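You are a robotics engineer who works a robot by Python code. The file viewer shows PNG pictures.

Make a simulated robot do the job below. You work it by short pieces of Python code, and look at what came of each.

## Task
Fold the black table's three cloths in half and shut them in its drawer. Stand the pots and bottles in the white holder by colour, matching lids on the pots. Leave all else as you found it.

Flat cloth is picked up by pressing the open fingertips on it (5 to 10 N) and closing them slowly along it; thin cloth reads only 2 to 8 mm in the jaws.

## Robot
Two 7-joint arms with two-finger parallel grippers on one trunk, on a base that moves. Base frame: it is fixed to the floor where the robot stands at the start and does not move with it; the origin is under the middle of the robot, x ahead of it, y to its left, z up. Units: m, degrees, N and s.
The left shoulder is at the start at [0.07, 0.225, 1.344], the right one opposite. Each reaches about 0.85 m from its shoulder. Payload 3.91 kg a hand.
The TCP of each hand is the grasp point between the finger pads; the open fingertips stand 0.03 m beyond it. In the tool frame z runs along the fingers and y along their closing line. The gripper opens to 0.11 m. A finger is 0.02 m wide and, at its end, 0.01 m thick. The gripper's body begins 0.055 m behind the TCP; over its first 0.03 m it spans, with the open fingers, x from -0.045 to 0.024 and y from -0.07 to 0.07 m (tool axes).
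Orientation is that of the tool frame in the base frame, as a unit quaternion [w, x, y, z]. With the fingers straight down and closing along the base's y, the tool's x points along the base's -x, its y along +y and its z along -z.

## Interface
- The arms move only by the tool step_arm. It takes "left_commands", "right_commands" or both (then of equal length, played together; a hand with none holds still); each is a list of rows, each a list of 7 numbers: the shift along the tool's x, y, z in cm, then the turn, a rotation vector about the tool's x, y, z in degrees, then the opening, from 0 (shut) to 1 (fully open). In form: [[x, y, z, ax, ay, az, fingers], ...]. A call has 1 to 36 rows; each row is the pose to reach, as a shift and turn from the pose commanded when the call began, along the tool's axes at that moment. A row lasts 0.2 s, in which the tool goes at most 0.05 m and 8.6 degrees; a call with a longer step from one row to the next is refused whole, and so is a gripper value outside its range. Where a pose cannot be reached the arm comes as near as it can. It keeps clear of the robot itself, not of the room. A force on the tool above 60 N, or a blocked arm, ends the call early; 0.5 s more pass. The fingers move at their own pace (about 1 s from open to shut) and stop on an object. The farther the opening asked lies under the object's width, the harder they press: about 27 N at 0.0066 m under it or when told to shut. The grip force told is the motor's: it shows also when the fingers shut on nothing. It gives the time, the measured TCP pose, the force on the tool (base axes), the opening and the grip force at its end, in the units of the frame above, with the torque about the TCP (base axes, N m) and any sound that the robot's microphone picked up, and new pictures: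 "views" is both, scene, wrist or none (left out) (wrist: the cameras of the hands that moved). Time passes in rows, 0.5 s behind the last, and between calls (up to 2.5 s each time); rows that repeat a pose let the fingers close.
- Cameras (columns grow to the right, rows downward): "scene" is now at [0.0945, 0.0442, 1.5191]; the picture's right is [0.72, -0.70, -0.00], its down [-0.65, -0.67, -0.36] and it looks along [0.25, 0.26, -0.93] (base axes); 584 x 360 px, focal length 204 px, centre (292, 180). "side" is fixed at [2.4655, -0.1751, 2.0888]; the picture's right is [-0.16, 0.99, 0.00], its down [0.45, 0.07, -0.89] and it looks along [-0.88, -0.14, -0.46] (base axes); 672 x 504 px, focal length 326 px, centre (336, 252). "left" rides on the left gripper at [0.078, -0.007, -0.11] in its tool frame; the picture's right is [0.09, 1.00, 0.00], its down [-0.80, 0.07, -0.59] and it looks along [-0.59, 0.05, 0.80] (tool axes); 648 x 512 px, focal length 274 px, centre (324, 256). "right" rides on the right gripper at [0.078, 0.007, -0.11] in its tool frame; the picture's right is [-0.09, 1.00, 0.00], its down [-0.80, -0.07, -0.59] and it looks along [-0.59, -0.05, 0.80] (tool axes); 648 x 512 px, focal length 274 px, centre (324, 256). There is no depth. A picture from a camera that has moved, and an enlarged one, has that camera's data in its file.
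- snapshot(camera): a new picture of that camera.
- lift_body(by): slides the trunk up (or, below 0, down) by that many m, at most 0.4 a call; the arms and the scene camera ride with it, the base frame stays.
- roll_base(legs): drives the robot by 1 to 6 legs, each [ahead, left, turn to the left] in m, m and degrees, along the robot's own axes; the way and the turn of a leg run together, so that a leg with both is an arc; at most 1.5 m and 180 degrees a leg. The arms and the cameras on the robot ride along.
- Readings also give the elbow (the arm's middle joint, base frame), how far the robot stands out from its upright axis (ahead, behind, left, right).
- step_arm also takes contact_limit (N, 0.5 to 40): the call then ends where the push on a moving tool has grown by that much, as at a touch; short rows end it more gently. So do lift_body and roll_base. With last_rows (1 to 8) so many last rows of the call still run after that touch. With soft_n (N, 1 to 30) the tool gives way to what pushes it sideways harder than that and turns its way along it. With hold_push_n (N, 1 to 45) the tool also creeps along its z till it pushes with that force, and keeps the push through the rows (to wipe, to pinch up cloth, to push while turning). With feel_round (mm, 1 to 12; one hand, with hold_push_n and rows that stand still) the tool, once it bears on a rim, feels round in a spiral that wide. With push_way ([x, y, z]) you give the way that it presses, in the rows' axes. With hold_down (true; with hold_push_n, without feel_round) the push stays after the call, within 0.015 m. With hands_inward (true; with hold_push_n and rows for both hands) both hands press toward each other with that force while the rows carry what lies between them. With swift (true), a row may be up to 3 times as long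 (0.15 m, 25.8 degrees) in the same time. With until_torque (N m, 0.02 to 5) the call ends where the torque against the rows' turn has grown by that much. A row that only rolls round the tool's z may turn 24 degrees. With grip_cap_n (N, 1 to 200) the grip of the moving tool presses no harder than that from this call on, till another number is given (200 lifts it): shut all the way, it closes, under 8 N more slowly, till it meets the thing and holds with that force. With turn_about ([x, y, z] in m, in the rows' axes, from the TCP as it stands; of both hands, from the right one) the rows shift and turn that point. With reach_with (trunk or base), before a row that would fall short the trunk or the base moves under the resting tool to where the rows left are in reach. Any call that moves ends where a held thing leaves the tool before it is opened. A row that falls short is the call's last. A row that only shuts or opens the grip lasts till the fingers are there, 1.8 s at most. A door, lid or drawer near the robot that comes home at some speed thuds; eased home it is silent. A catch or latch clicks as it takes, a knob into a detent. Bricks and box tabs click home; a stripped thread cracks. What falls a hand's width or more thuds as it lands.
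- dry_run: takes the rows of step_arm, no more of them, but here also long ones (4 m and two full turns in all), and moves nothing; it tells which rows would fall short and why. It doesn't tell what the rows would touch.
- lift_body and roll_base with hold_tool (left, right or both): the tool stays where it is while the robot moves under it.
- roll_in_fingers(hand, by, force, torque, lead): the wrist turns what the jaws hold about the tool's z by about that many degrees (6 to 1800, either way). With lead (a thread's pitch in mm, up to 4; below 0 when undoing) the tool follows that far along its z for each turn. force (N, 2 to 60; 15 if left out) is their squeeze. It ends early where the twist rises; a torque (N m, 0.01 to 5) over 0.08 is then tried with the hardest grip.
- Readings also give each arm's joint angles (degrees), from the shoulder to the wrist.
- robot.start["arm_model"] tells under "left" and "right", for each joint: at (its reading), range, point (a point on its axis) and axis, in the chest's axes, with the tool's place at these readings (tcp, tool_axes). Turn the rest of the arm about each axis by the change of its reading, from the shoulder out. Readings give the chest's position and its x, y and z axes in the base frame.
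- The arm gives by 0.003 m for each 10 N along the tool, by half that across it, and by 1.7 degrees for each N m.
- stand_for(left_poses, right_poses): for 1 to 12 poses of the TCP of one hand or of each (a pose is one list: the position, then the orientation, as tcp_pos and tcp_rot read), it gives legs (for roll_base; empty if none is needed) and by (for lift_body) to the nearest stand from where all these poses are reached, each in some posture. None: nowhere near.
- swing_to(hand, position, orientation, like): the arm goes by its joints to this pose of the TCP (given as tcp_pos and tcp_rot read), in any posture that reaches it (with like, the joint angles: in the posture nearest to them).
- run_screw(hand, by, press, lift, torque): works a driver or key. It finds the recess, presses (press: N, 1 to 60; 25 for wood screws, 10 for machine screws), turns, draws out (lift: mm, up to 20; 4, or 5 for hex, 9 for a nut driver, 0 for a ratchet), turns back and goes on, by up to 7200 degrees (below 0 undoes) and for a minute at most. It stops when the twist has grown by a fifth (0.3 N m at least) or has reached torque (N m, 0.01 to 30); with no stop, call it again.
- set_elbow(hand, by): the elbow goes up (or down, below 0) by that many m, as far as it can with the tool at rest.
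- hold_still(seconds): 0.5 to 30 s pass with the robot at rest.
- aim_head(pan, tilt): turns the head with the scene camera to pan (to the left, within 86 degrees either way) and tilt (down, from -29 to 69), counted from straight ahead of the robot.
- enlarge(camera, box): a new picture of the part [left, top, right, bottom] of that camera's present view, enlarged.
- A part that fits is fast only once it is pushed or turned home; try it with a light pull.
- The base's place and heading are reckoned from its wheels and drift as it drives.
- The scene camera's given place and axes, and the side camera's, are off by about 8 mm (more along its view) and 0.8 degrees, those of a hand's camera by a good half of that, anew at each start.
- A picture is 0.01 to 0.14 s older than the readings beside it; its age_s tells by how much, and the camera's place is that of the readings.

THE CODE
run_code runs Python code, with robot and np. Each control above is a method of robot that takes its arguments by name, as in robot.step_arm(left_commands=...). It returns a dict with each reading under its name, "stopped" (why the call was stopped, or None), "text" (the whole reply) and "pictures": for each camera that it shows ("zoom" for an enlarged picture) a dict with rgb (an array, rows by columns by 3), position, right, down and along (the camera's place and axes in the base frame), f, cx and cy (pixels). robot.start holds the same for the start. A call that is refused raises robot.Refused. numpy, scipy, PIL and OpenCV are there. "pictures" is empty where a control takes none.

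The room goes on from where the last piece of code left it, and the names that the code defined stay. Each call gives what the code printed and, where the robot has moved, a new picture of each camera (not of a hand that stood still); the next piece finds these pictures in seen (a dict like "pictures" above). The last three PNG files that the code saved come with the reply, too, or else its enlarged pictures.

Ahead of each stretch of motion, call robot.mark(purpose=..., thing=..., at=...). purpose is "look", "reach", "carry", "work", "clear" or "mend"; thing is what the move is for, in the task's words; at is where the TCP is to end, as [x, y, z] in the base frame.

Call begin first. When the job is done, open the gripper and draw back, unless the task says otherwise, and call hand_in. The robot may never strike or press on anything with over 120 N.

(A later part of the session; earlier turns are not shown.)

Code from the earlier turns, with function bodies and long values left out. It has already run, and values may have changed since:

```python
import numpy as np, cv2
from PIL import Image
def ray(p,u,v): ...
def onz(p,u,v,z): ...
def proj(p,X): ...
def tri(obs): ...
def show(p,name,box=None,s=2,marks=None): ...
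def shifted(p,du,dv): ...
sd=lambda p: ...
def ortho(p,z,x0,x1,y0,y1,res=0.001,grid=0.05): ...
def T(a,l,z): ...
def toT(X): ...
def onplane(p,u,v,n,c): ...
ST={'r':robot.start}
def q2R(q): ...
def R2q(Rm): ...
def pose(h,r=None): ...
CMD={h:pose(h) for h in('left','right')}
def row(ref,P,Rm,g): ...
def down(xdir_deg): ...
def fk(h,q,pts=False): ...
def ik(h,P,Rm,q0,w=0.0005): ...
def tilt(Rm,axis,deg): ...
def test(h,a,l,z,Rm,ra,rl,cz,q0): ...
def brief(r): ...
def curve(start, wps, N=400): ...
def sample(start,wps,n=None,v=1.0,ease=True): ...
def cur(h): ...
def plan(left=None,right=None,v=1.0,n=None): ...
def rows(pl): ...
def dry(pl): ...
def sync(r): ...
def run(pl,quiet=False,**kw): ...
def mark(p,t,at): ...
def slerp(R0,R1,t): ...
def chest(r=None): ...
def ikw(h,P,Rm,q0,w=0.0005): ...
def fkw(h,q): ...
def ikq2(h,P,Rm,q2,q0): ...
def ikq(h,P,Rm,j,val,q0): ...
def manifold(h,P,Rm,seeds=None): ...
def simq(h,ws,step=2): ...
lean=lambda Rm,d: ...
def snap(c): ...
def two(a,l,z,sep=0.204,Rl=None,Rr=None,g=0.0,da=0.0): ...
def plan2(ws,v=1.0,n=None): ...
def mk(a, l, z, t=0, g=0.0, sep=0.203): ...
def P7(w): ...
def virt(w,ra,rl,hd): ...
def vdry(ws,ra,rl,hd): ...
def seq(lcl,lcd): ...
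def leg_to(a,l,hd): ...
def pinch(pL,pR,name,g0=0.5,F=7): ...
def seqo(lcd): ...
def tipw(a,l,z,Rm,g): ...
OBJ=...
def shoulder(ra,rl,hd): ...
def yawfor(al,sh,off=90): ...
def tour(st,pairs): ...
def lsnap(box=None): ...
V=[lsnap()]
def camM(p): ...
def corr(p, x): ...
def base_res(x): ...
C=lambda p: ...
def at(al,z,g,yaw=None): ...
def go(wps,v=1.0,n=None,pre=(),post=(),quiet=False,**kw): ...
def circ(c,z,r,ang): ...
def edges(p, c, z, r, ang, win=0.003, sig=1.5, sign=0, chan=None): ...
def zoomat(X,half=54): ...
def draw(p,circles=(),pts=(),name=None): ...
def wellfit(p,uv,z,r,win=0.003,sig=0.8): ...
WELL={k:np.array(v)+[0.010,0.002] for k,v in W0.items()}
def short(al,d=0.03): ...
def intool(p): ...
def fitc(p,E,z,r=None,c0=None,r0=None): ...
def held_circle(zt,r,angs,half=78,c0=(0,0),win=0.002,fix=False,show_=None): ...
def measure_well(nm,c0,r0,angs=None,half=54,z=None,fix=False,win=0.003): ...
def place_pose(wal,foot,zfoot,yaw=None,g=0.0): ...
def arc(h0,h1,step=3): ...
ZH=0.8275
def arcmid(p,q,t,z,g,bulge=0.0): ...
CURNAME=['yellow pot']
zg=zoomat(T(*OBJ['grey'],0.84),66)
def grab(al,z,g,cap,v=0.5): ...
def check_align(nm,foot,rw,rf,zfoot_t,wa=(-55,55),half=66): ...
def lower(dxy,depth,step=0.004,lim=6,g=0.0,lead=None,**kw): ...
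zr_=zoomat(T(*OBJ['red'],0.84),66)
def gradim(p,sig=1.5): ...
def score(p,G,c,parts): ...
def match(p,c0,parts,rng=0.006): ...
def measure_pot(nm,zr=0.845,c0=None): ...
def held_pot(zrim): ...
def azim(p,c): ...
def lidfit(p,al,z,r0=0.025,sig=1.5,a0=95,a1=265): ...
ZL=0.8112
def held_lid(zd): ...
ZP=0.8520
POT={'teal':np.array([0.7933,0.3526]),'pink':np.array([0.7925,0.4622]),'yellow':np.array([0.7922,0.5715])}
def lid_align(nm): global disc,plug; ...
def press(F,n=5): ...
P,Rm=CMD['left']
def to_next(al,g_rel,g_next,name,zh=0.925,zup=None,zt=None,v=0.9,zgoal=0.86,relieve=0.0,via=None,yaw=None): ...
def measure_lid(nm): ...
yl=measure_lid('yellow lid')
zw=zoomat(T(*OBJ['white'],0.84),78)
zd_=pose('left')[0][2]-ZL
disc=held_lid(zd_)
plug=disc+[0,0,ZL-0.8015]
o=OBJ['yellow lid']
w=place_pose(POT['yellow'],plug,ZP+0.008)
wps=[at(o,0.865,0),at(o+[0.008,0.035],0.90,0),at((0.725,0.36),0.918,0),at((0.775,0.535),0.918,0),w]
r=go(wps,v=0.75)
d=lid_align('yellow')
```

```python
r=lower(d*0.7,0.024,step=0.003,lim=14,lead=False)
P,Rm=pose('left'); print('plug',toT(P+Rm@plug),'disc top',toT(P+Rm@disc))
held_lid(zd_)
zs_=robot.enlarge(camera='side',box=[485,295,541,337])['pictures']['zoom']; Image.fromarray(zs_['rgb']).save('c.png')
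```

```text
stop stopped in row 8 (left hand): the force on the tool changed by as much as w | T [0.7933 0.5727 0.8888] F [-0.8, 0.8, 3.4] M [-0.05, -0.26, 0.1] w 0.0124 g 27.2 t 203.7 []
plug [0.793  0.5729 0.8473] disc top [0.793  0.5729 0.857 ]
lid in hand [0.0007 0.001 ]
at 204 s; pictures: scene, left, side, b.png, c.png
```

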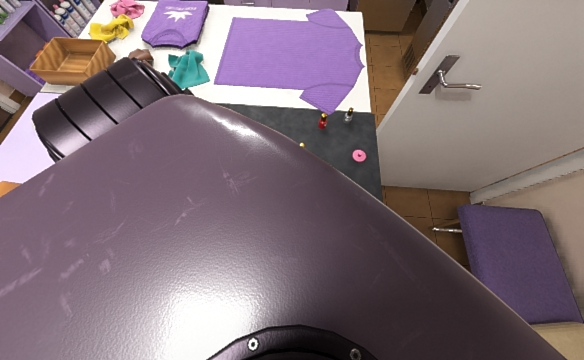

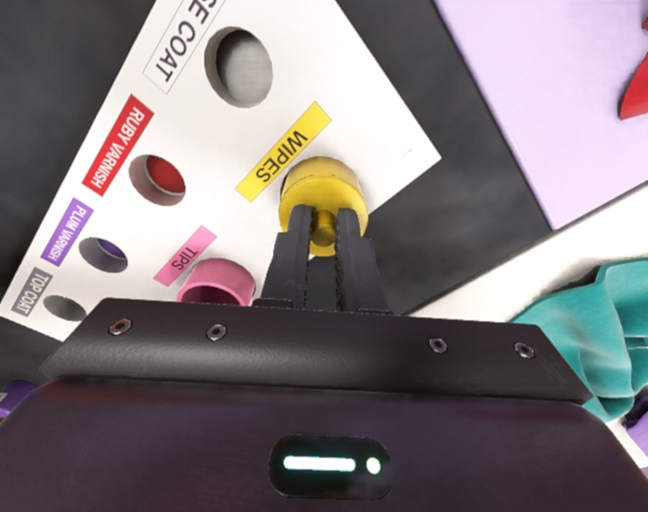

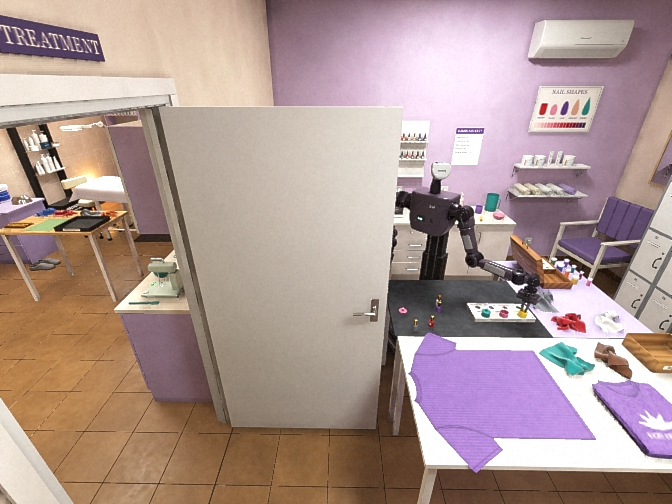

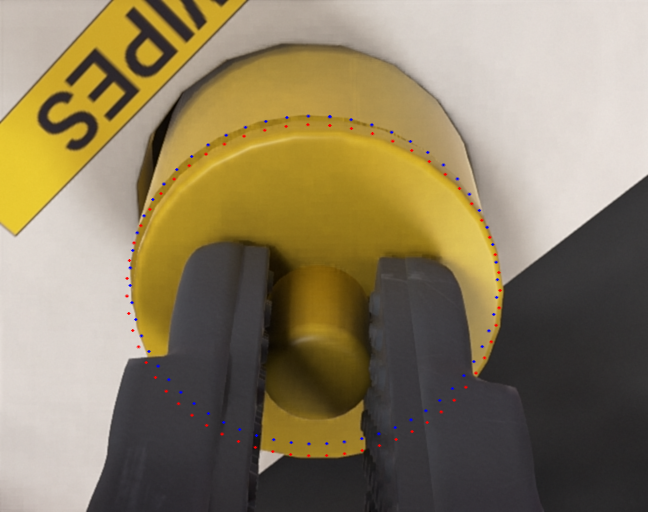

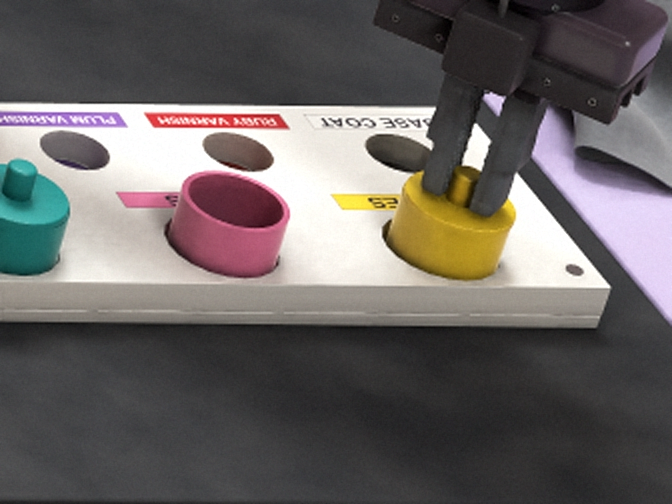

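```python
measure_well('white',T(*WELL['white'],0),0.0169,win=0.002); measure_well('red',T(*WELL['red'],0),0.0169,win=0.002)
r=to_next(OBJ['pink lid'],0.28,0.28,'pink lid',zh=0.885,zt=0.922,zup=0.912,zgoal=0.844,via=[at((0.80,0.25),0.922,0.28),at((0.78,-0.04),0.92,0.28)])
pk=measure_lid('pink lid')
```

```text
white [0.7138 0.5882] r 0.0169 med 0.00006 inl 78 / 78
red [0.7143 0.5037] r 0.0169 med 0.00006 inl 90 / 90
let go None 0.0306 [-0.6, 0.0, 0.6] [0.7923 0.5714 0.8869]
stop None | T [ 0.7398 -0.1382  0.8831] err [ 0.4 -0.  -1.9] w 0.0306 q [21.0, -4.0, -10.8, 72.3, 0.3, -93.3, -89.8] t 209.5 []
pink lid [ 0.7397 -0.1387] was [ 0.7394 -0.1382]
at 210 s; pictures: scene, left, side, a.png
```

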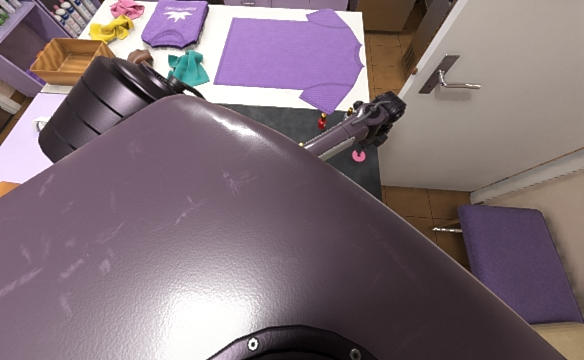

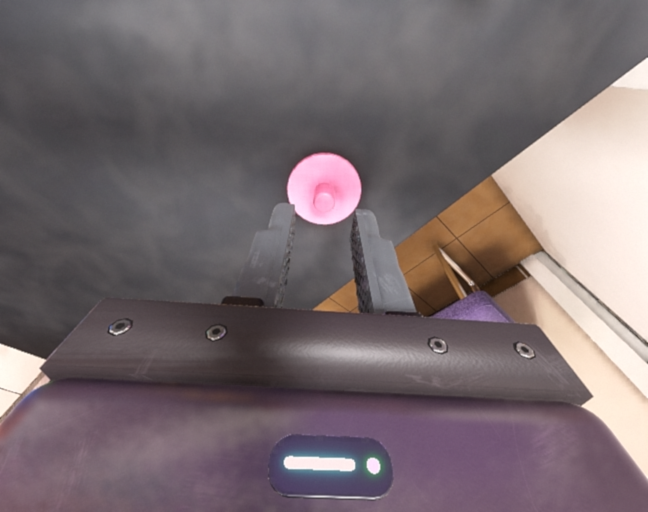

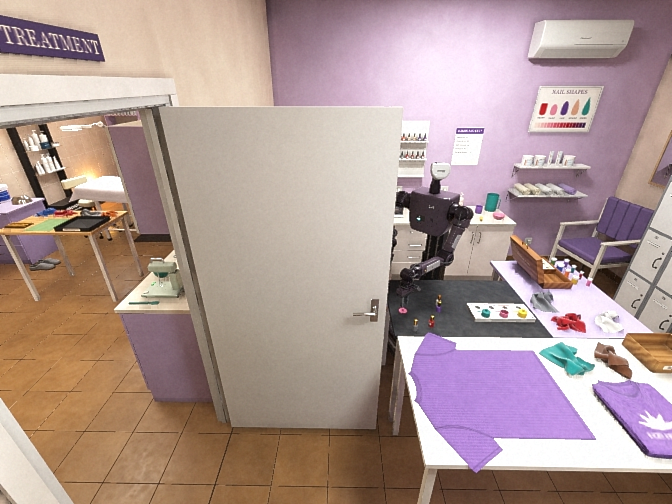

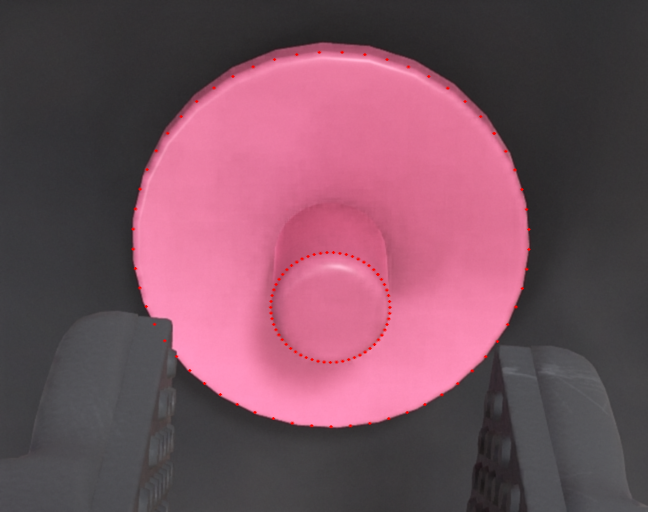

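```python
CMD['left']=(pose('left')[0],CMD['left'][1]); OBJ['pink lid']=pk
r=grab(OBJ['pink lid'],0.8437,0.28,25,v=0.4)
zd_=pose('left')[0][2]-ZL
disc=held_lid(zd_); plug=disc+[0,0,ZL-0.8015]
assert 0.010<r['left_width']<0.016
o=OBJ['pink lid']; w=place_pose(POT['pink'],plug,ZP+0.008)
wps=[at(o,0.868,0),at(o+[0.025,0.07],0.925,0),at((0.797,0.10),0.935,0),at((0.80,0.33),0.935,0),at((0.796,0.435),0.925,0),w]
mark('carry','pink lid',w[0]-[0,0,0.013])
r=go(wps,v=0.8)
d=lid_align('pink')
```

```text
stop None | T [ 0.7402 -0.1387  0.8439] err mm [ 0.4 -0.   0.2] F [-1.6, 0.2, 1.5] w 0.0306 g 0.0 q [21.6, -4.1, -10.7, 65.3, -0.2, -86.9, -89.3] t 210.5 []
grip None 0.0124 26.9 [-1.8, 0.3, 1.3]
lid in hand [-0.0008  0.0002]
stop None | T [0.7915 0.4626 0.9028] err mm [-0.8 -0.3  0.8] F [-1.3, -0.4, 0.6] w 0.0124 g 27.1 q [-0.1, 8.5, 65.7, 92.3, 18.5, -100.6, -103.1] t 216.8 []
lid in hand [-0.0006  0.0002]
pot [0.7924 0.4616] plug [0.7915 0.4622 0.8608] offset mm [ 0.89 -0.58] tilt [-0.16  0.2 ]
at 217 s; pictures: scene, left, side, b.png, a.png
```

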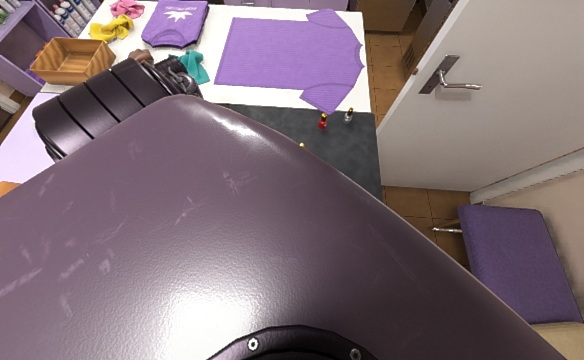

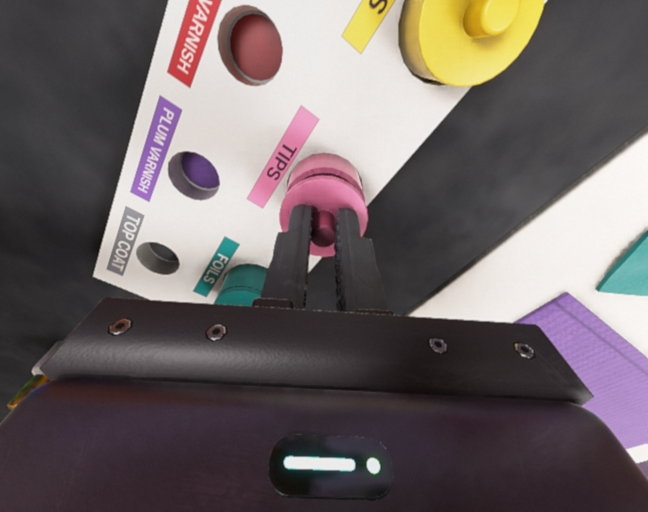

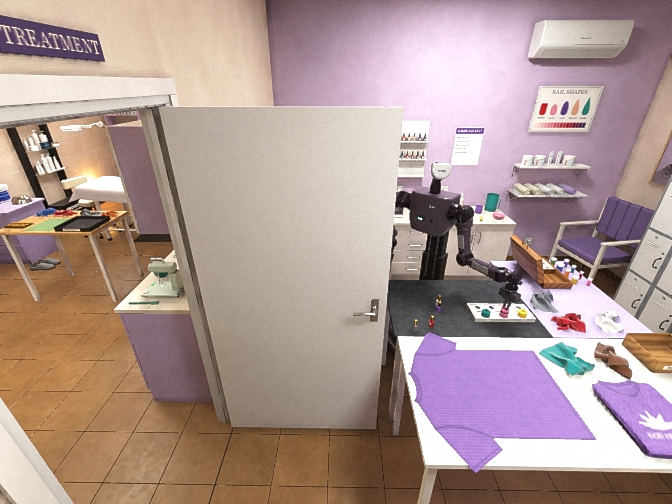

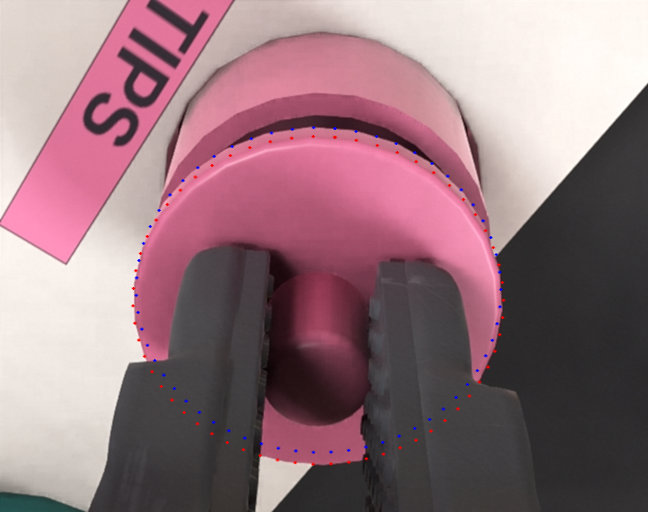

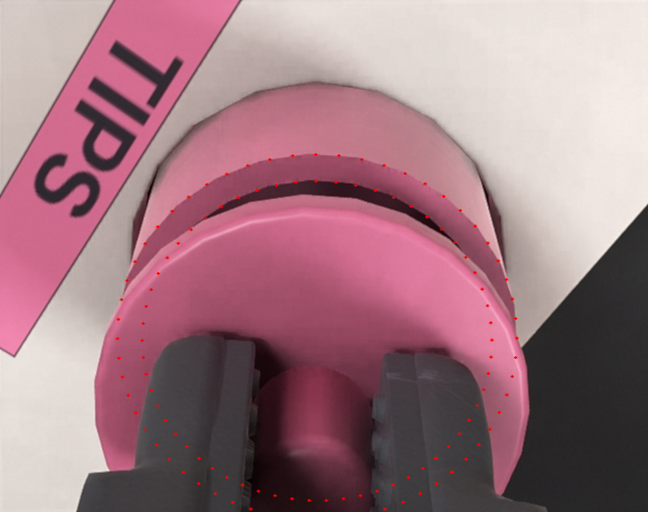

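```python
r=lower(d*0.7,0.024,step=0.003,lim=12,lead=False)
P,Rm=pose('left'); print('plug',toT(P+Rm@plug),'disc top',toT(P+Rm@disc))
held_lid(zd_)
zs_=robot.enlarge(camera='side',box=[476,295,532,337])['pictures']['zoom']; Image.fromarray(zs_['rgb']).save('c.png')
```

```text
stop stopped in row 8 (left hand): the force on the tool changed by as much as w | T [0.7929 0.4628 0.8892] F [-1.1, -0.2, 3.6] M [0.05, -0.14, 0.18] w 0.0124 g 26.8 t 219.0 []
plug [0.793  0.4623 0.8472] disc top [0.793  0.4623 0.8569]
lid in hand [-0.0002  0.0008]
at 219 s; pictures: scene, left, side, b.png, c.png
```

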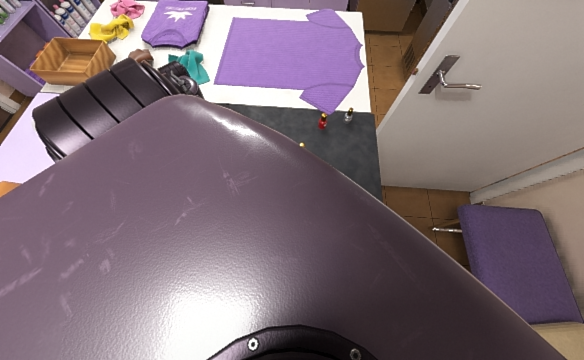

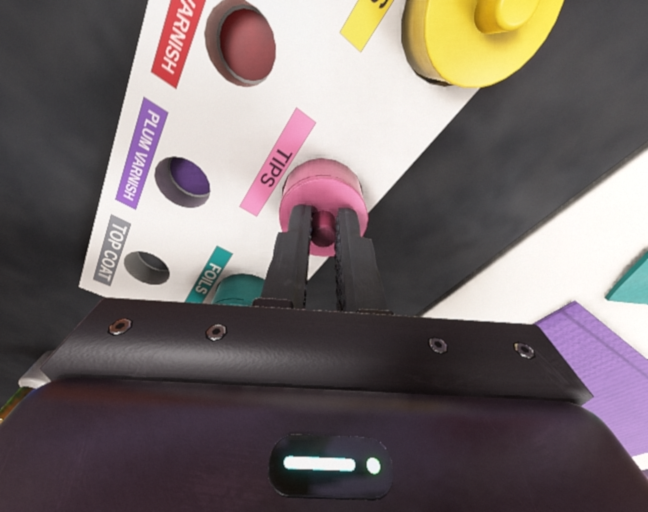

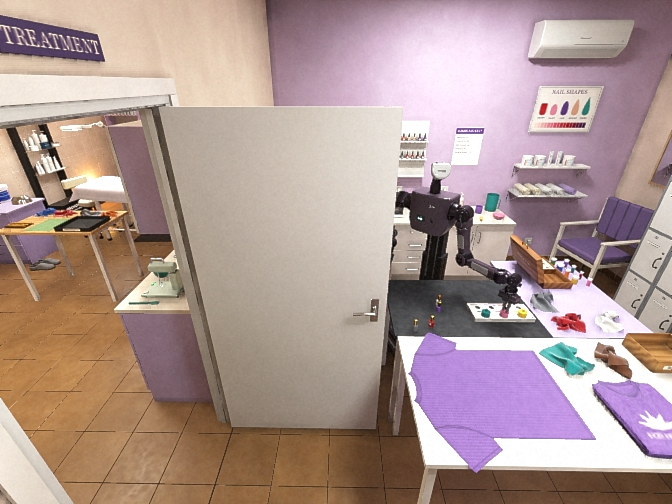

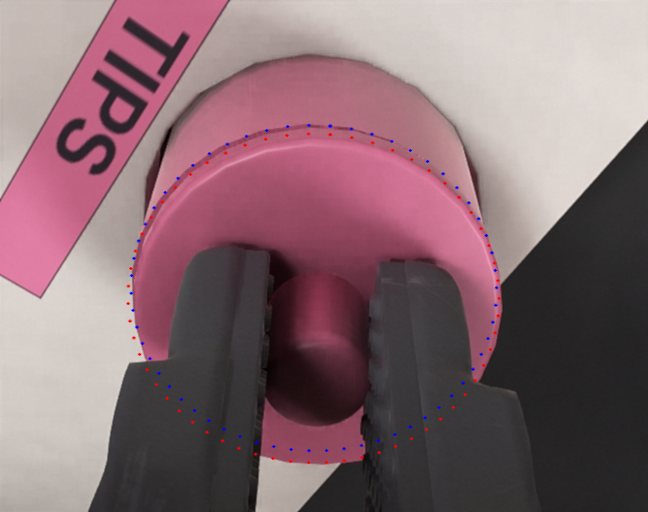

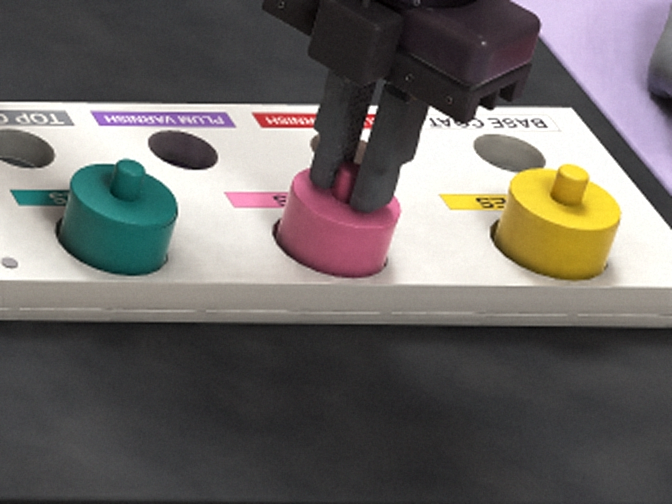

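```python
r=to_next(OBJ['white'],0.28,0.36,'white bottle',zh=0.922,zt=0.922,zup=0.912,zgoal=0.882,via=[at((0.73,0.27),0.922,0.36)],v=0.8)
zw=zoomat(T(*OBJ['white'],0.845),66); zp_=zoomat(T(*OBJ['purple'],0.84),78)
Image.fromarray(np.hstack([zw['rgb'],zp_['rgb']])).save('b.png')
```

```text
let go None 0.0306 [-0.7, -0.5, 0.9] [0.792  0.4627 0.8881]
stop None | T [0.6635 0.1033 0.9203] err [-0.5 -0.2 -1.7] w 0.0396 q [-20.5, -2.6, 7.4, 122.5, 0.5, -101.8, -89.8] t 223.4 []
at 223 s; pictures: scene, left, side, b.png
```

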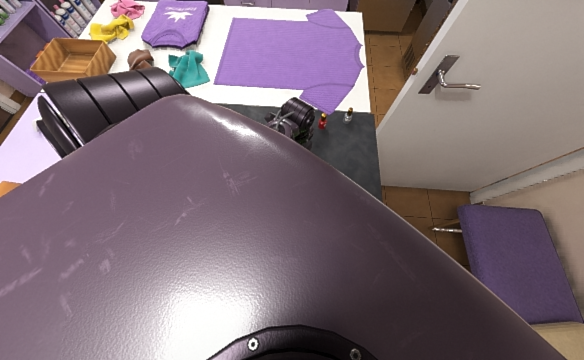

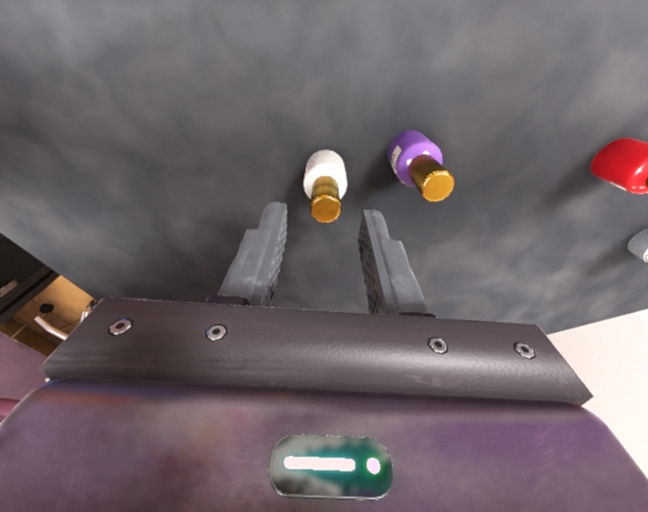

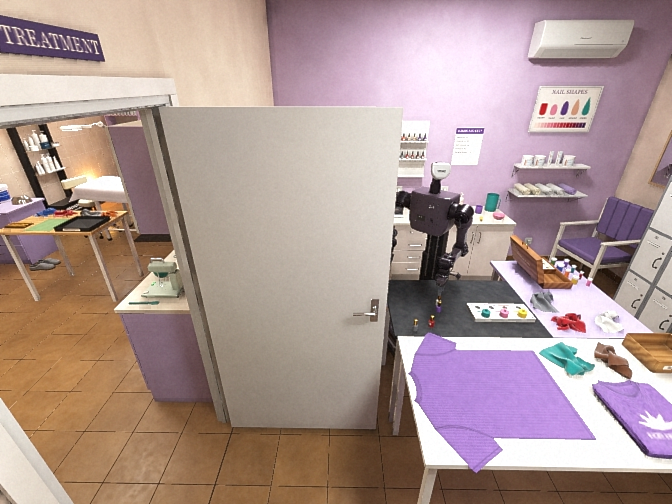

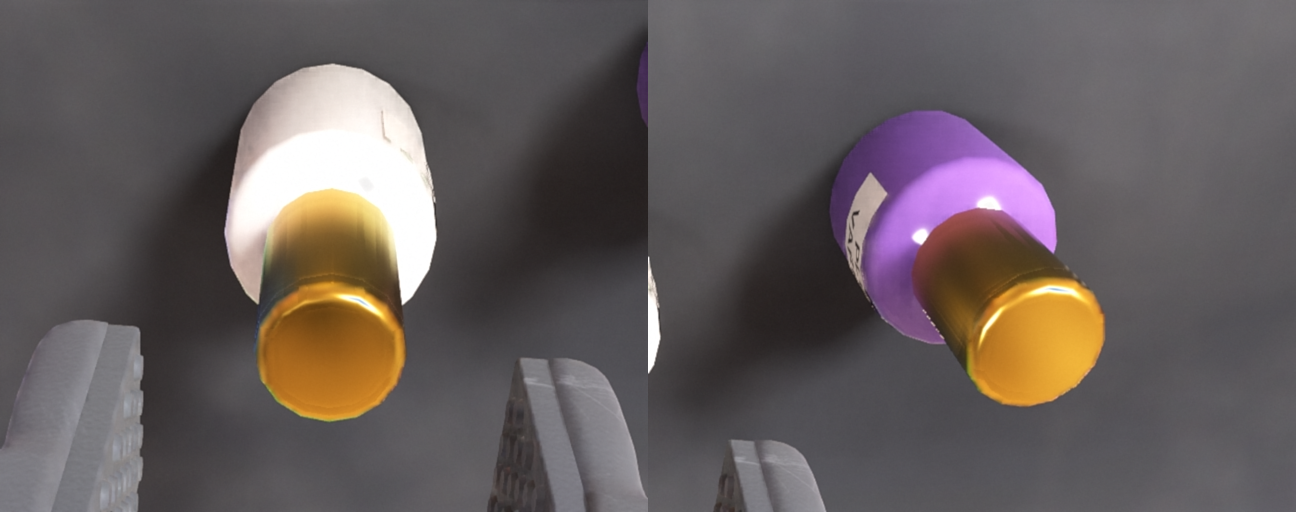

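```python
def arcp(p,c,h0,h1,st=3.): return azim(p,c)+np.radians(np.arange(h0,h1+.1,st))
def bottle_fit(zp,al,verbose=True):
    p=C(zp); c=T(*al,0)[:2]; rr=0.0158
    for w in(0.003,0.001):
        E=edges(p,c,0.802,rr,arcp(p,c,-75,75),win=w); c,rr,e=fitc(p,E,0.802,None,c)
    c2=c.copy(); r2=0.009
    for w in(0.003,0.001):
        E2=edges(p,c2,0.873,r2,arcp(p,c2,105,255),win=w); c2,r2,e2=fitc(p,E2,0.873,None,c2)
    if verbose:
        print('foot',toT(np.r_[c,0])[:2],round(rr,4),round(e,5))
        for z in(0.871,0.873,0.875): cc,r3,_=fitc(p,E2,z,None,c2); print('  cap',z,toT(np.r_[cc,0])[:2],round(r3,4))
    return draw(p,[(c,0.802,rr,(255,0,0)),(c2,0.873,r2,(0,255,255))],np.vstack([E,E2]))
ims=[bottle_fit(zw,OBJ['white']),bottle_fit(zp_,OBJ['purple']),bottle_fit(zg,OBJ['grey']),bottle_fit(zr_,OBJ['red'])]
Image.fromarray(np.vstack([np.hstack(ims[:2]),np.hstack(ims[2:])])).save('a.png')
```

```text
foot [0.6636 0.1023] 0.0155 5e-05
  cap 0.871 [0.6633 0.1013] 0.0092
  cap 0.873 [0.6638 0.1022] 0.0091
  cap 0.875 [0.6643 0.1031] 0.009
foot [0.7277 0.086 ] 0.0155 5e-05
  cap 0.871 [0.7284 0.0847] 0.0091
  cap 0.873 [0.7281 0.0858] 0.0089
  cap 0.875 [0.7277 0.0869] 0.0088
foot [ 0.9076 -0.0949] 0.0145 0.00013
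  cap 0.871 [ 0.9086 -0.0967] 0.0093
  cap 0.873 [ 0.9081 -0.096 ] 0.0092
  cap 0.875 [ 0.9076 -0.0953] 0.0091
foot [0.871  0.0075] 0.0155 4e-05
  cap 0.871 [0.8711 0.0057] 0.0093
  cap 0.873 [0.8713 0.0075] 0.0092
  cap 0.875 [0.8715 0.0093] 0.009
at 223 s; pictures: a.png
```

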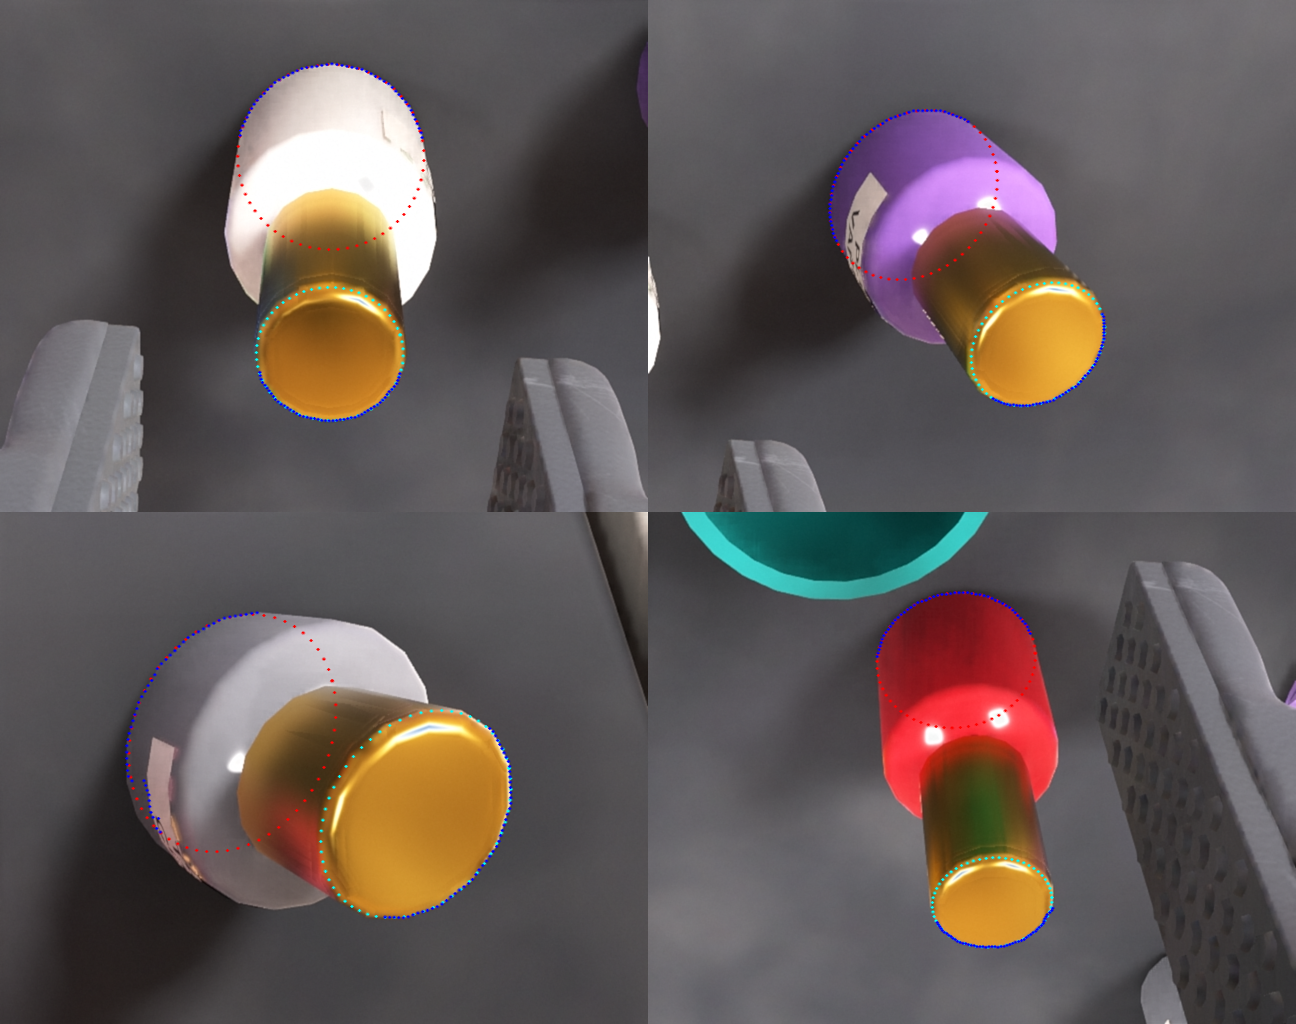

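```python
OBJ.update({'white':np.array([0.6637,0.1023]),'purple':np.array([0.7279,0.086]),'red':np.array([0.8711,0.0075]),'grey':np.array([0.9081,-0.096])})
WELL.update({'white':np.array([0.7140,0.5883]),'red':np.array([0.7145,0.5036]),'purple':np.array([0.7151,0.419]),'grey':np.array([0.7158,0.3341])})
def held_bottle(zf,c0=(0,0),name='b.png',rng=0.003):
    P,Rm=pose('left'); zp=zoomat(P+Rm@np.array([0.008,0,zf-0.02]),54); p=intool(C(zp))
    c=match(p,c0,[(-zf+0.0005,0.0155,np.radians(np.arange(-72,73,3.)))],rng)
    draw(p,[(c,-zf+0.0005,0.0155,(255,0,0))],(),name); print('foot in hand',c); return np.array([c[0],-c[1],zf])
CMD['left']=(pose('left')[0],CMD['left'][1])
r=grab(OBJ['white'],0.881,0.34,20,v=0.4)
zf=pose('left')[0][2]-0.8015
foot=held_bottle(zf)
assert 0.014<r['left_width']<0.021
o=OBJ['white']; w=place_pose(WELL['white'],foot,ZH+0.006)
wps=[at(o,0.897,0),at(o+[0.003,0.04],0.922,0),at((0.70,0.30),0.93,0),at((0.712,0.55),0.928,0),w]
mark('carry','white bottle',w[0]-[0,0,0.025])
r=go(wps,v=0.75)
def bottle_align(nm):
    global foot
    foot=held_bottle(zf,(foot[0],-foot[1]),rng=0.0012)
    P,Rm=pose('left'); f=P+Rm@foot
    zp=zoomat(T(*WELL[nm],ZH)+0.008*Rm[:,0],54); p=C(zp)
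    c=match(p,T(*WELL[nm],0),[(ZH,0.0169,arc(-60,60))],0.0006)
    draw(p,[(c,ZH,0.0169,(255,0,0)),(f,f[2],0.0155,(0,255,255))],(),'a.png')
    print('well',toT(np.r_[c,0])[:2],'foot',toT(f),'offset mm',(1000*(toT(np.r_[c,0])-toT(f))[:2]).round(2),'tilt',np.degrees(Rm[:2,2]).round(2))
    return c-f[:2]
d=bottle_align('white')
```

```text
stop None | T [0.664  0.1023 0.8812] err mm [0.3 0.  0.2] F [-0.1, -0.1, 0.1] w 0.0366 g 0.1 q [-21.0, -2.7, 7.4, 116.7, 0.0, -95.5, -89.8] t 224.6 []
grip None 0.0179 16.1 [0.0, -0.3, 0.1]
foot in hand [-0.0005  0.0003]
stop None | T [0.7129 0.5891 0.9142] err mm [-0.9  0.3  1. ] F [0.5, -0.4, 0.2] w 0.0179 g 16.6 q [-3.4, 13.3, 84.5, 87.7, 24.9, -101.7, -108.2] t 231.2 []
foot in hand [-0.0003  0.0003]
well [0.7132 0.5883] foot [0.713  0.5885 0.8345] offset mm [ 0.15 -0.19] tilt [ 0.08 -0.14]
at 231 s; pictures: scene, left, side, b.png, a.png
```

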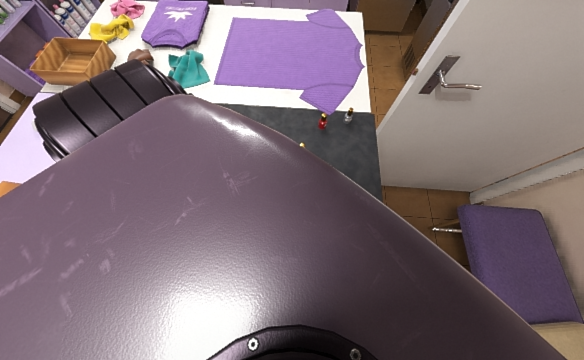

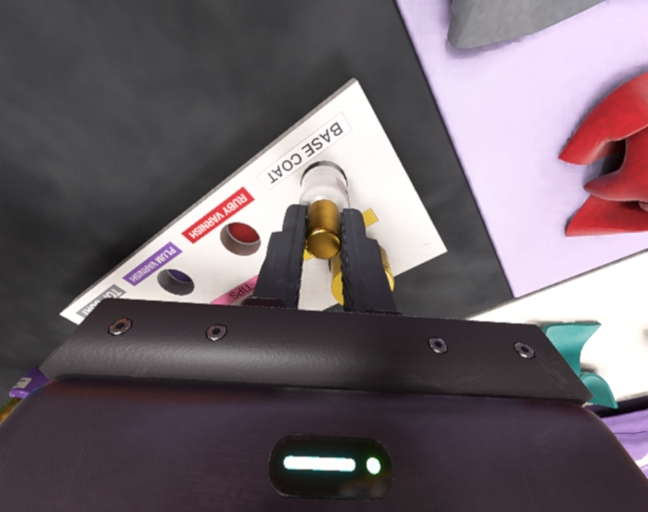

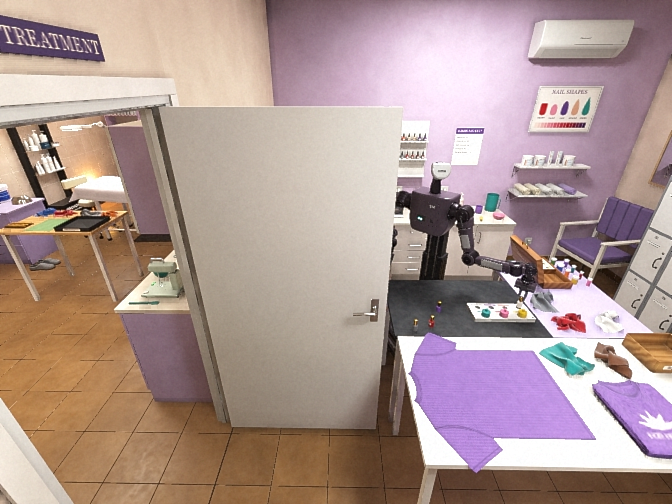

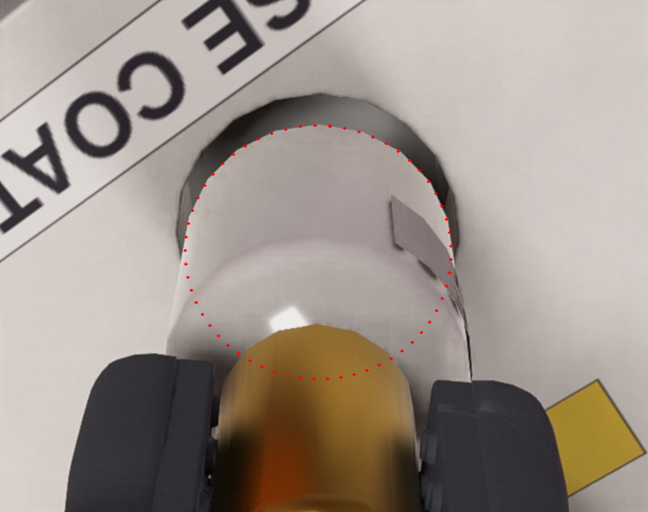

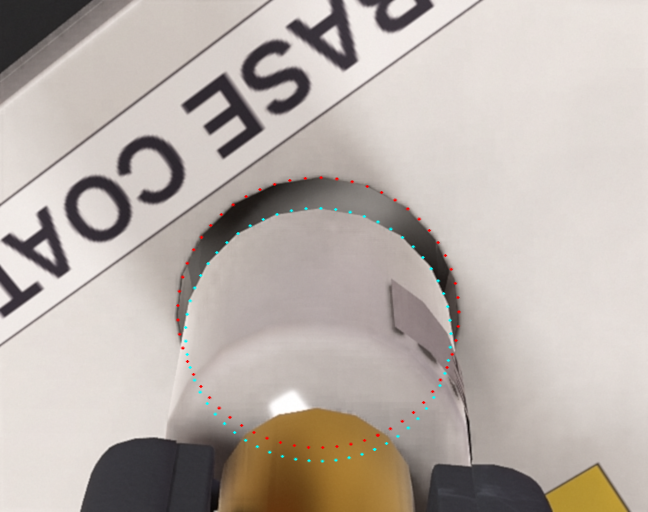

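```python
def seat(d):
    r=lower(d*0.7,0.032,step=0.004,lim=6)
    P,Rm=pose('left'); f=toT(P+Rm@foot); print('foot',f)
    V.append(lsnap())
    return r['stopped'] is not None and abs(f[2]-0.8087)<0.002
ok=seat(d)
Image.fromarray(V[-1]['rgb']).save('c.png')
def measure_bottle(nm):
    zp=zoomat(T(*OBJ[nm],0.845),66); p=C(zp); c=T(*OBJ[nm],0)[:2]
    c=match(p,c,[(0.802,0.0155,arcp(p,c,-75,75)),(0.873,0.0091,arcp(p,c,105,255,4.))],0.003)
    draw(p,[(c,0.802,0.0155,(255,0,0)),(c,0.873,0.0091,(0,255,255))],(),'a.png'); print(nm,toT(np.r_[c,0])[:2],'was',OBJ[nm]); return toT(np.r_[c,0])[:2]
if ok:
    r=to_next(OBJ['red'],0.34,0.34,'red bottle',zh=0.922,zt=0.928,zup=0.918,zgoal=0.881,via=[at((0.79,0.28),0.928,0.34)])
    bb=measure_bottle('red')
```

```text
stop stopped in row 8 (left hand): the force on the tool changed by as much as w | T [0.7134 0.5889 0.8885] F [0.5, -0.4, 0.7] M [0.11, 0.02, 0.11] w 0.0179 g 16.4 t 233.4 []
foot [0.7135 0.5882 0.8088]
let go None 0.0368 [0.3, -0.5, 0.6] [0.7127 0.5886 0.8878]
stop None | T [0.8718 0.0078 0.921 ] err [ 0.7  0.3 -1. ] w 0.0368 q [23.0, 4.8, 9.7, 75.4, 3.9, -98.8, -92.8] t 238.8 []
red [0.8713 0.0076] was [0.8711 0.0075]
at 239 s; pictures: scene, left, side, c.png, a.png
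```

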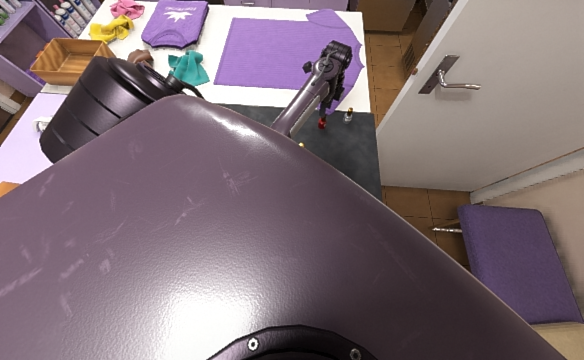

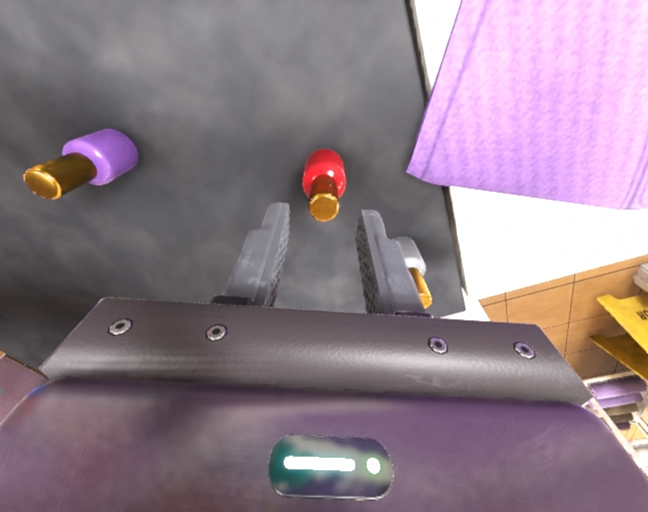

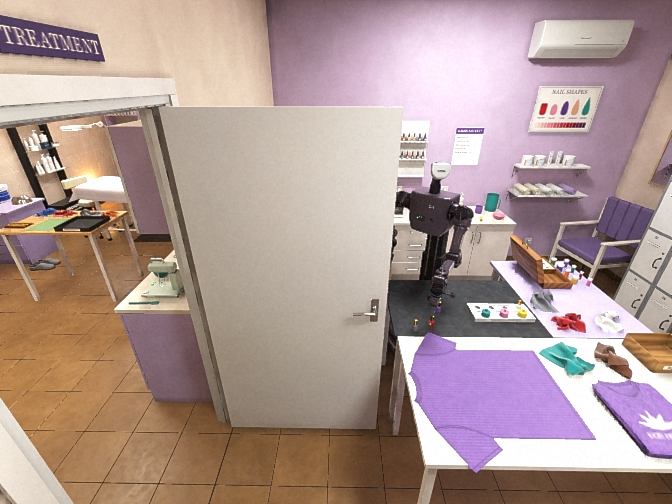

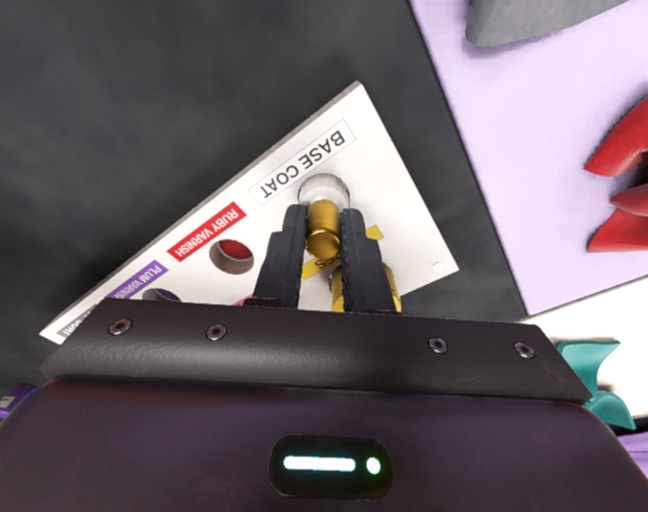

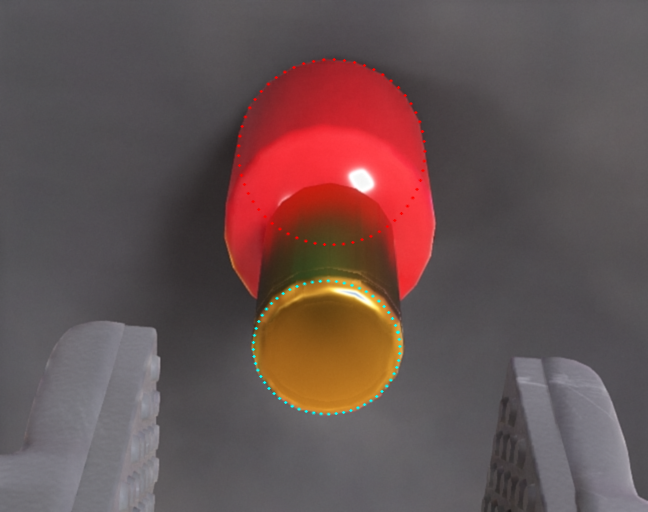

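```python
def fetch_bottle(nm,via):
    global zf,foot
    CMD['left']=(pose('left')[0],CMD['left'][1])
    r=grab(OBJ[nm],0.881,0.34,20,v=0.4)
    zf=pose('left')[0][2]-0.8015
    foot=held_bottle(zf)
    assert 0.014<r['left_width']<0.021
    o=OBJ[nm]; w=place_pose(WELL[nm],foot,ZH+0.006)
    d0=np.array(via[0])-o; d0/=np.linalg.norm(d0)
    wps=[at(o,0.897,0),at(o+0.04*d0,0.92,0)]+[at(v_,0.929,0) for v_ in via]+[at(WELL[nm]+[-0.002,-0.035],0.927,0),w]
    mark('carry',nm+' bottle',w[0]-[0,0,0.025])
    r=go(wps,v=0.78)
    return bottle_align(nm)
OBJ['red']=bb
d=fetch_bottle('red',[(0.785,0.165),(0.715,0.31)])
```

```text
stop None | T [0.8717 0.0075 0.8812] err mm [ 0.4 -0.   0.2] F [-1.1, -0.4, 0.5] w 0.0368 g 0.0 q [22.7, 4.4, 10.1, 69.5, 3.3, -92.6, -92.5] t 239.8 []
grip None 0.0179 16.2 [-1.1, 0.2, -0.1]
foot in hand [-0.0006  0.0001]
stop None | T [0.7129 0.5042 0.9142] err mm [-1.3  0.1  0.9] F [-2.4, -1.5, -0.8] w 0.0179 g 15.9 q [-5.3, 2.6, 74.5, 101.2, 25.6, -103.7, -106.7] t 246.1 []
foot in hand [-0.0003 -0.    ]
well [0.714  0.5034] foot [0.713  0.5038 0.8344] offset mm [ 0.94 -0.44] tilt [-0.04 -0.11]
at 246 s; pictures: scene, left, side, b.png, a.png
```

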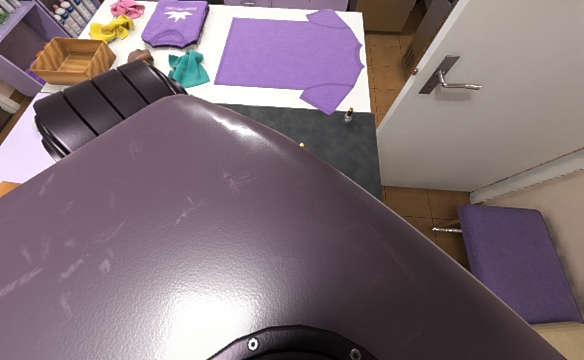

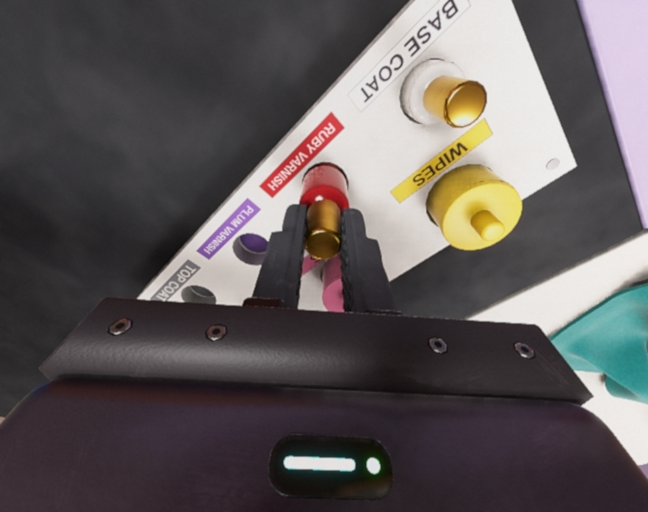

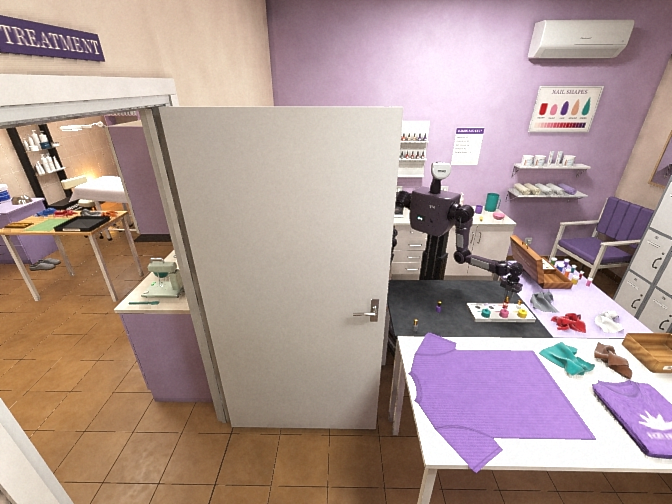

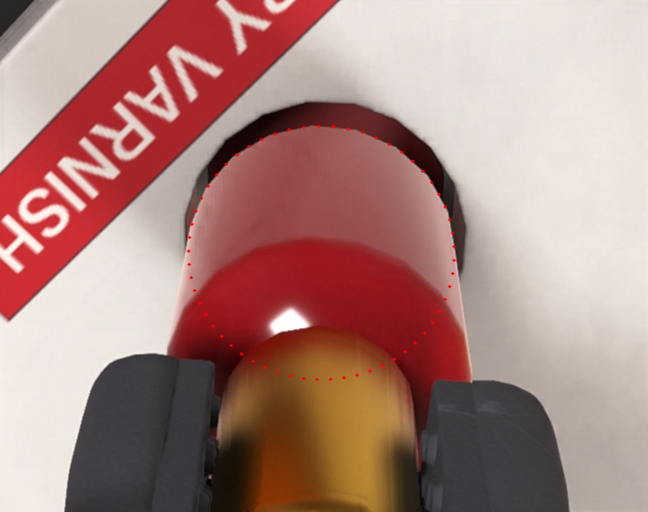

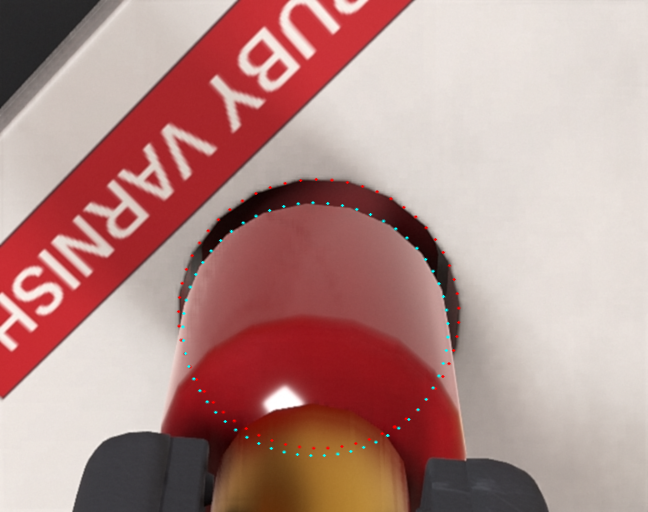

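```python
ok=seat(d)
Image.fromarray(V[-1]['rgb']).save('c.png')
if ok:
    r=to_next(OBJ['purple'],0.34,0.34,'purple bottle',zh=0.922,zt=0.928,zup=0.918,zgoal=0.881,via=[at((0.735,0.28),0.928,0.34)])
    bb=measure_bottle('purple')
```

```text
stop stopped in row 10 (left hand): the force on the tool changed by as much as  | T [0.7136 0.5041 0.8888] F [-1.3, -0.9, 0.4] M [0.14, -0.21, 0.17] w 0.0179 g 16.2 t 248.7 []
foot [0.7137 0.5037 0.809 ]
let go None 0.0368 [-1.5, -0.8, -0.4] [0.7141 0.5037 0.8883]
stop None | T [0.7278 0.086  0.9213] err [-0.1 -0.  -0.7] w 0.0368 q [-7.9, 0.3, 9.1, 111.6, 5.9, -103.9, -93.2] t 252.9 []
purple [0.7276 0.0858] was [0.7279 0.086 ]
at 253 s; pictures: scene, left, side, c.png, a.png
```

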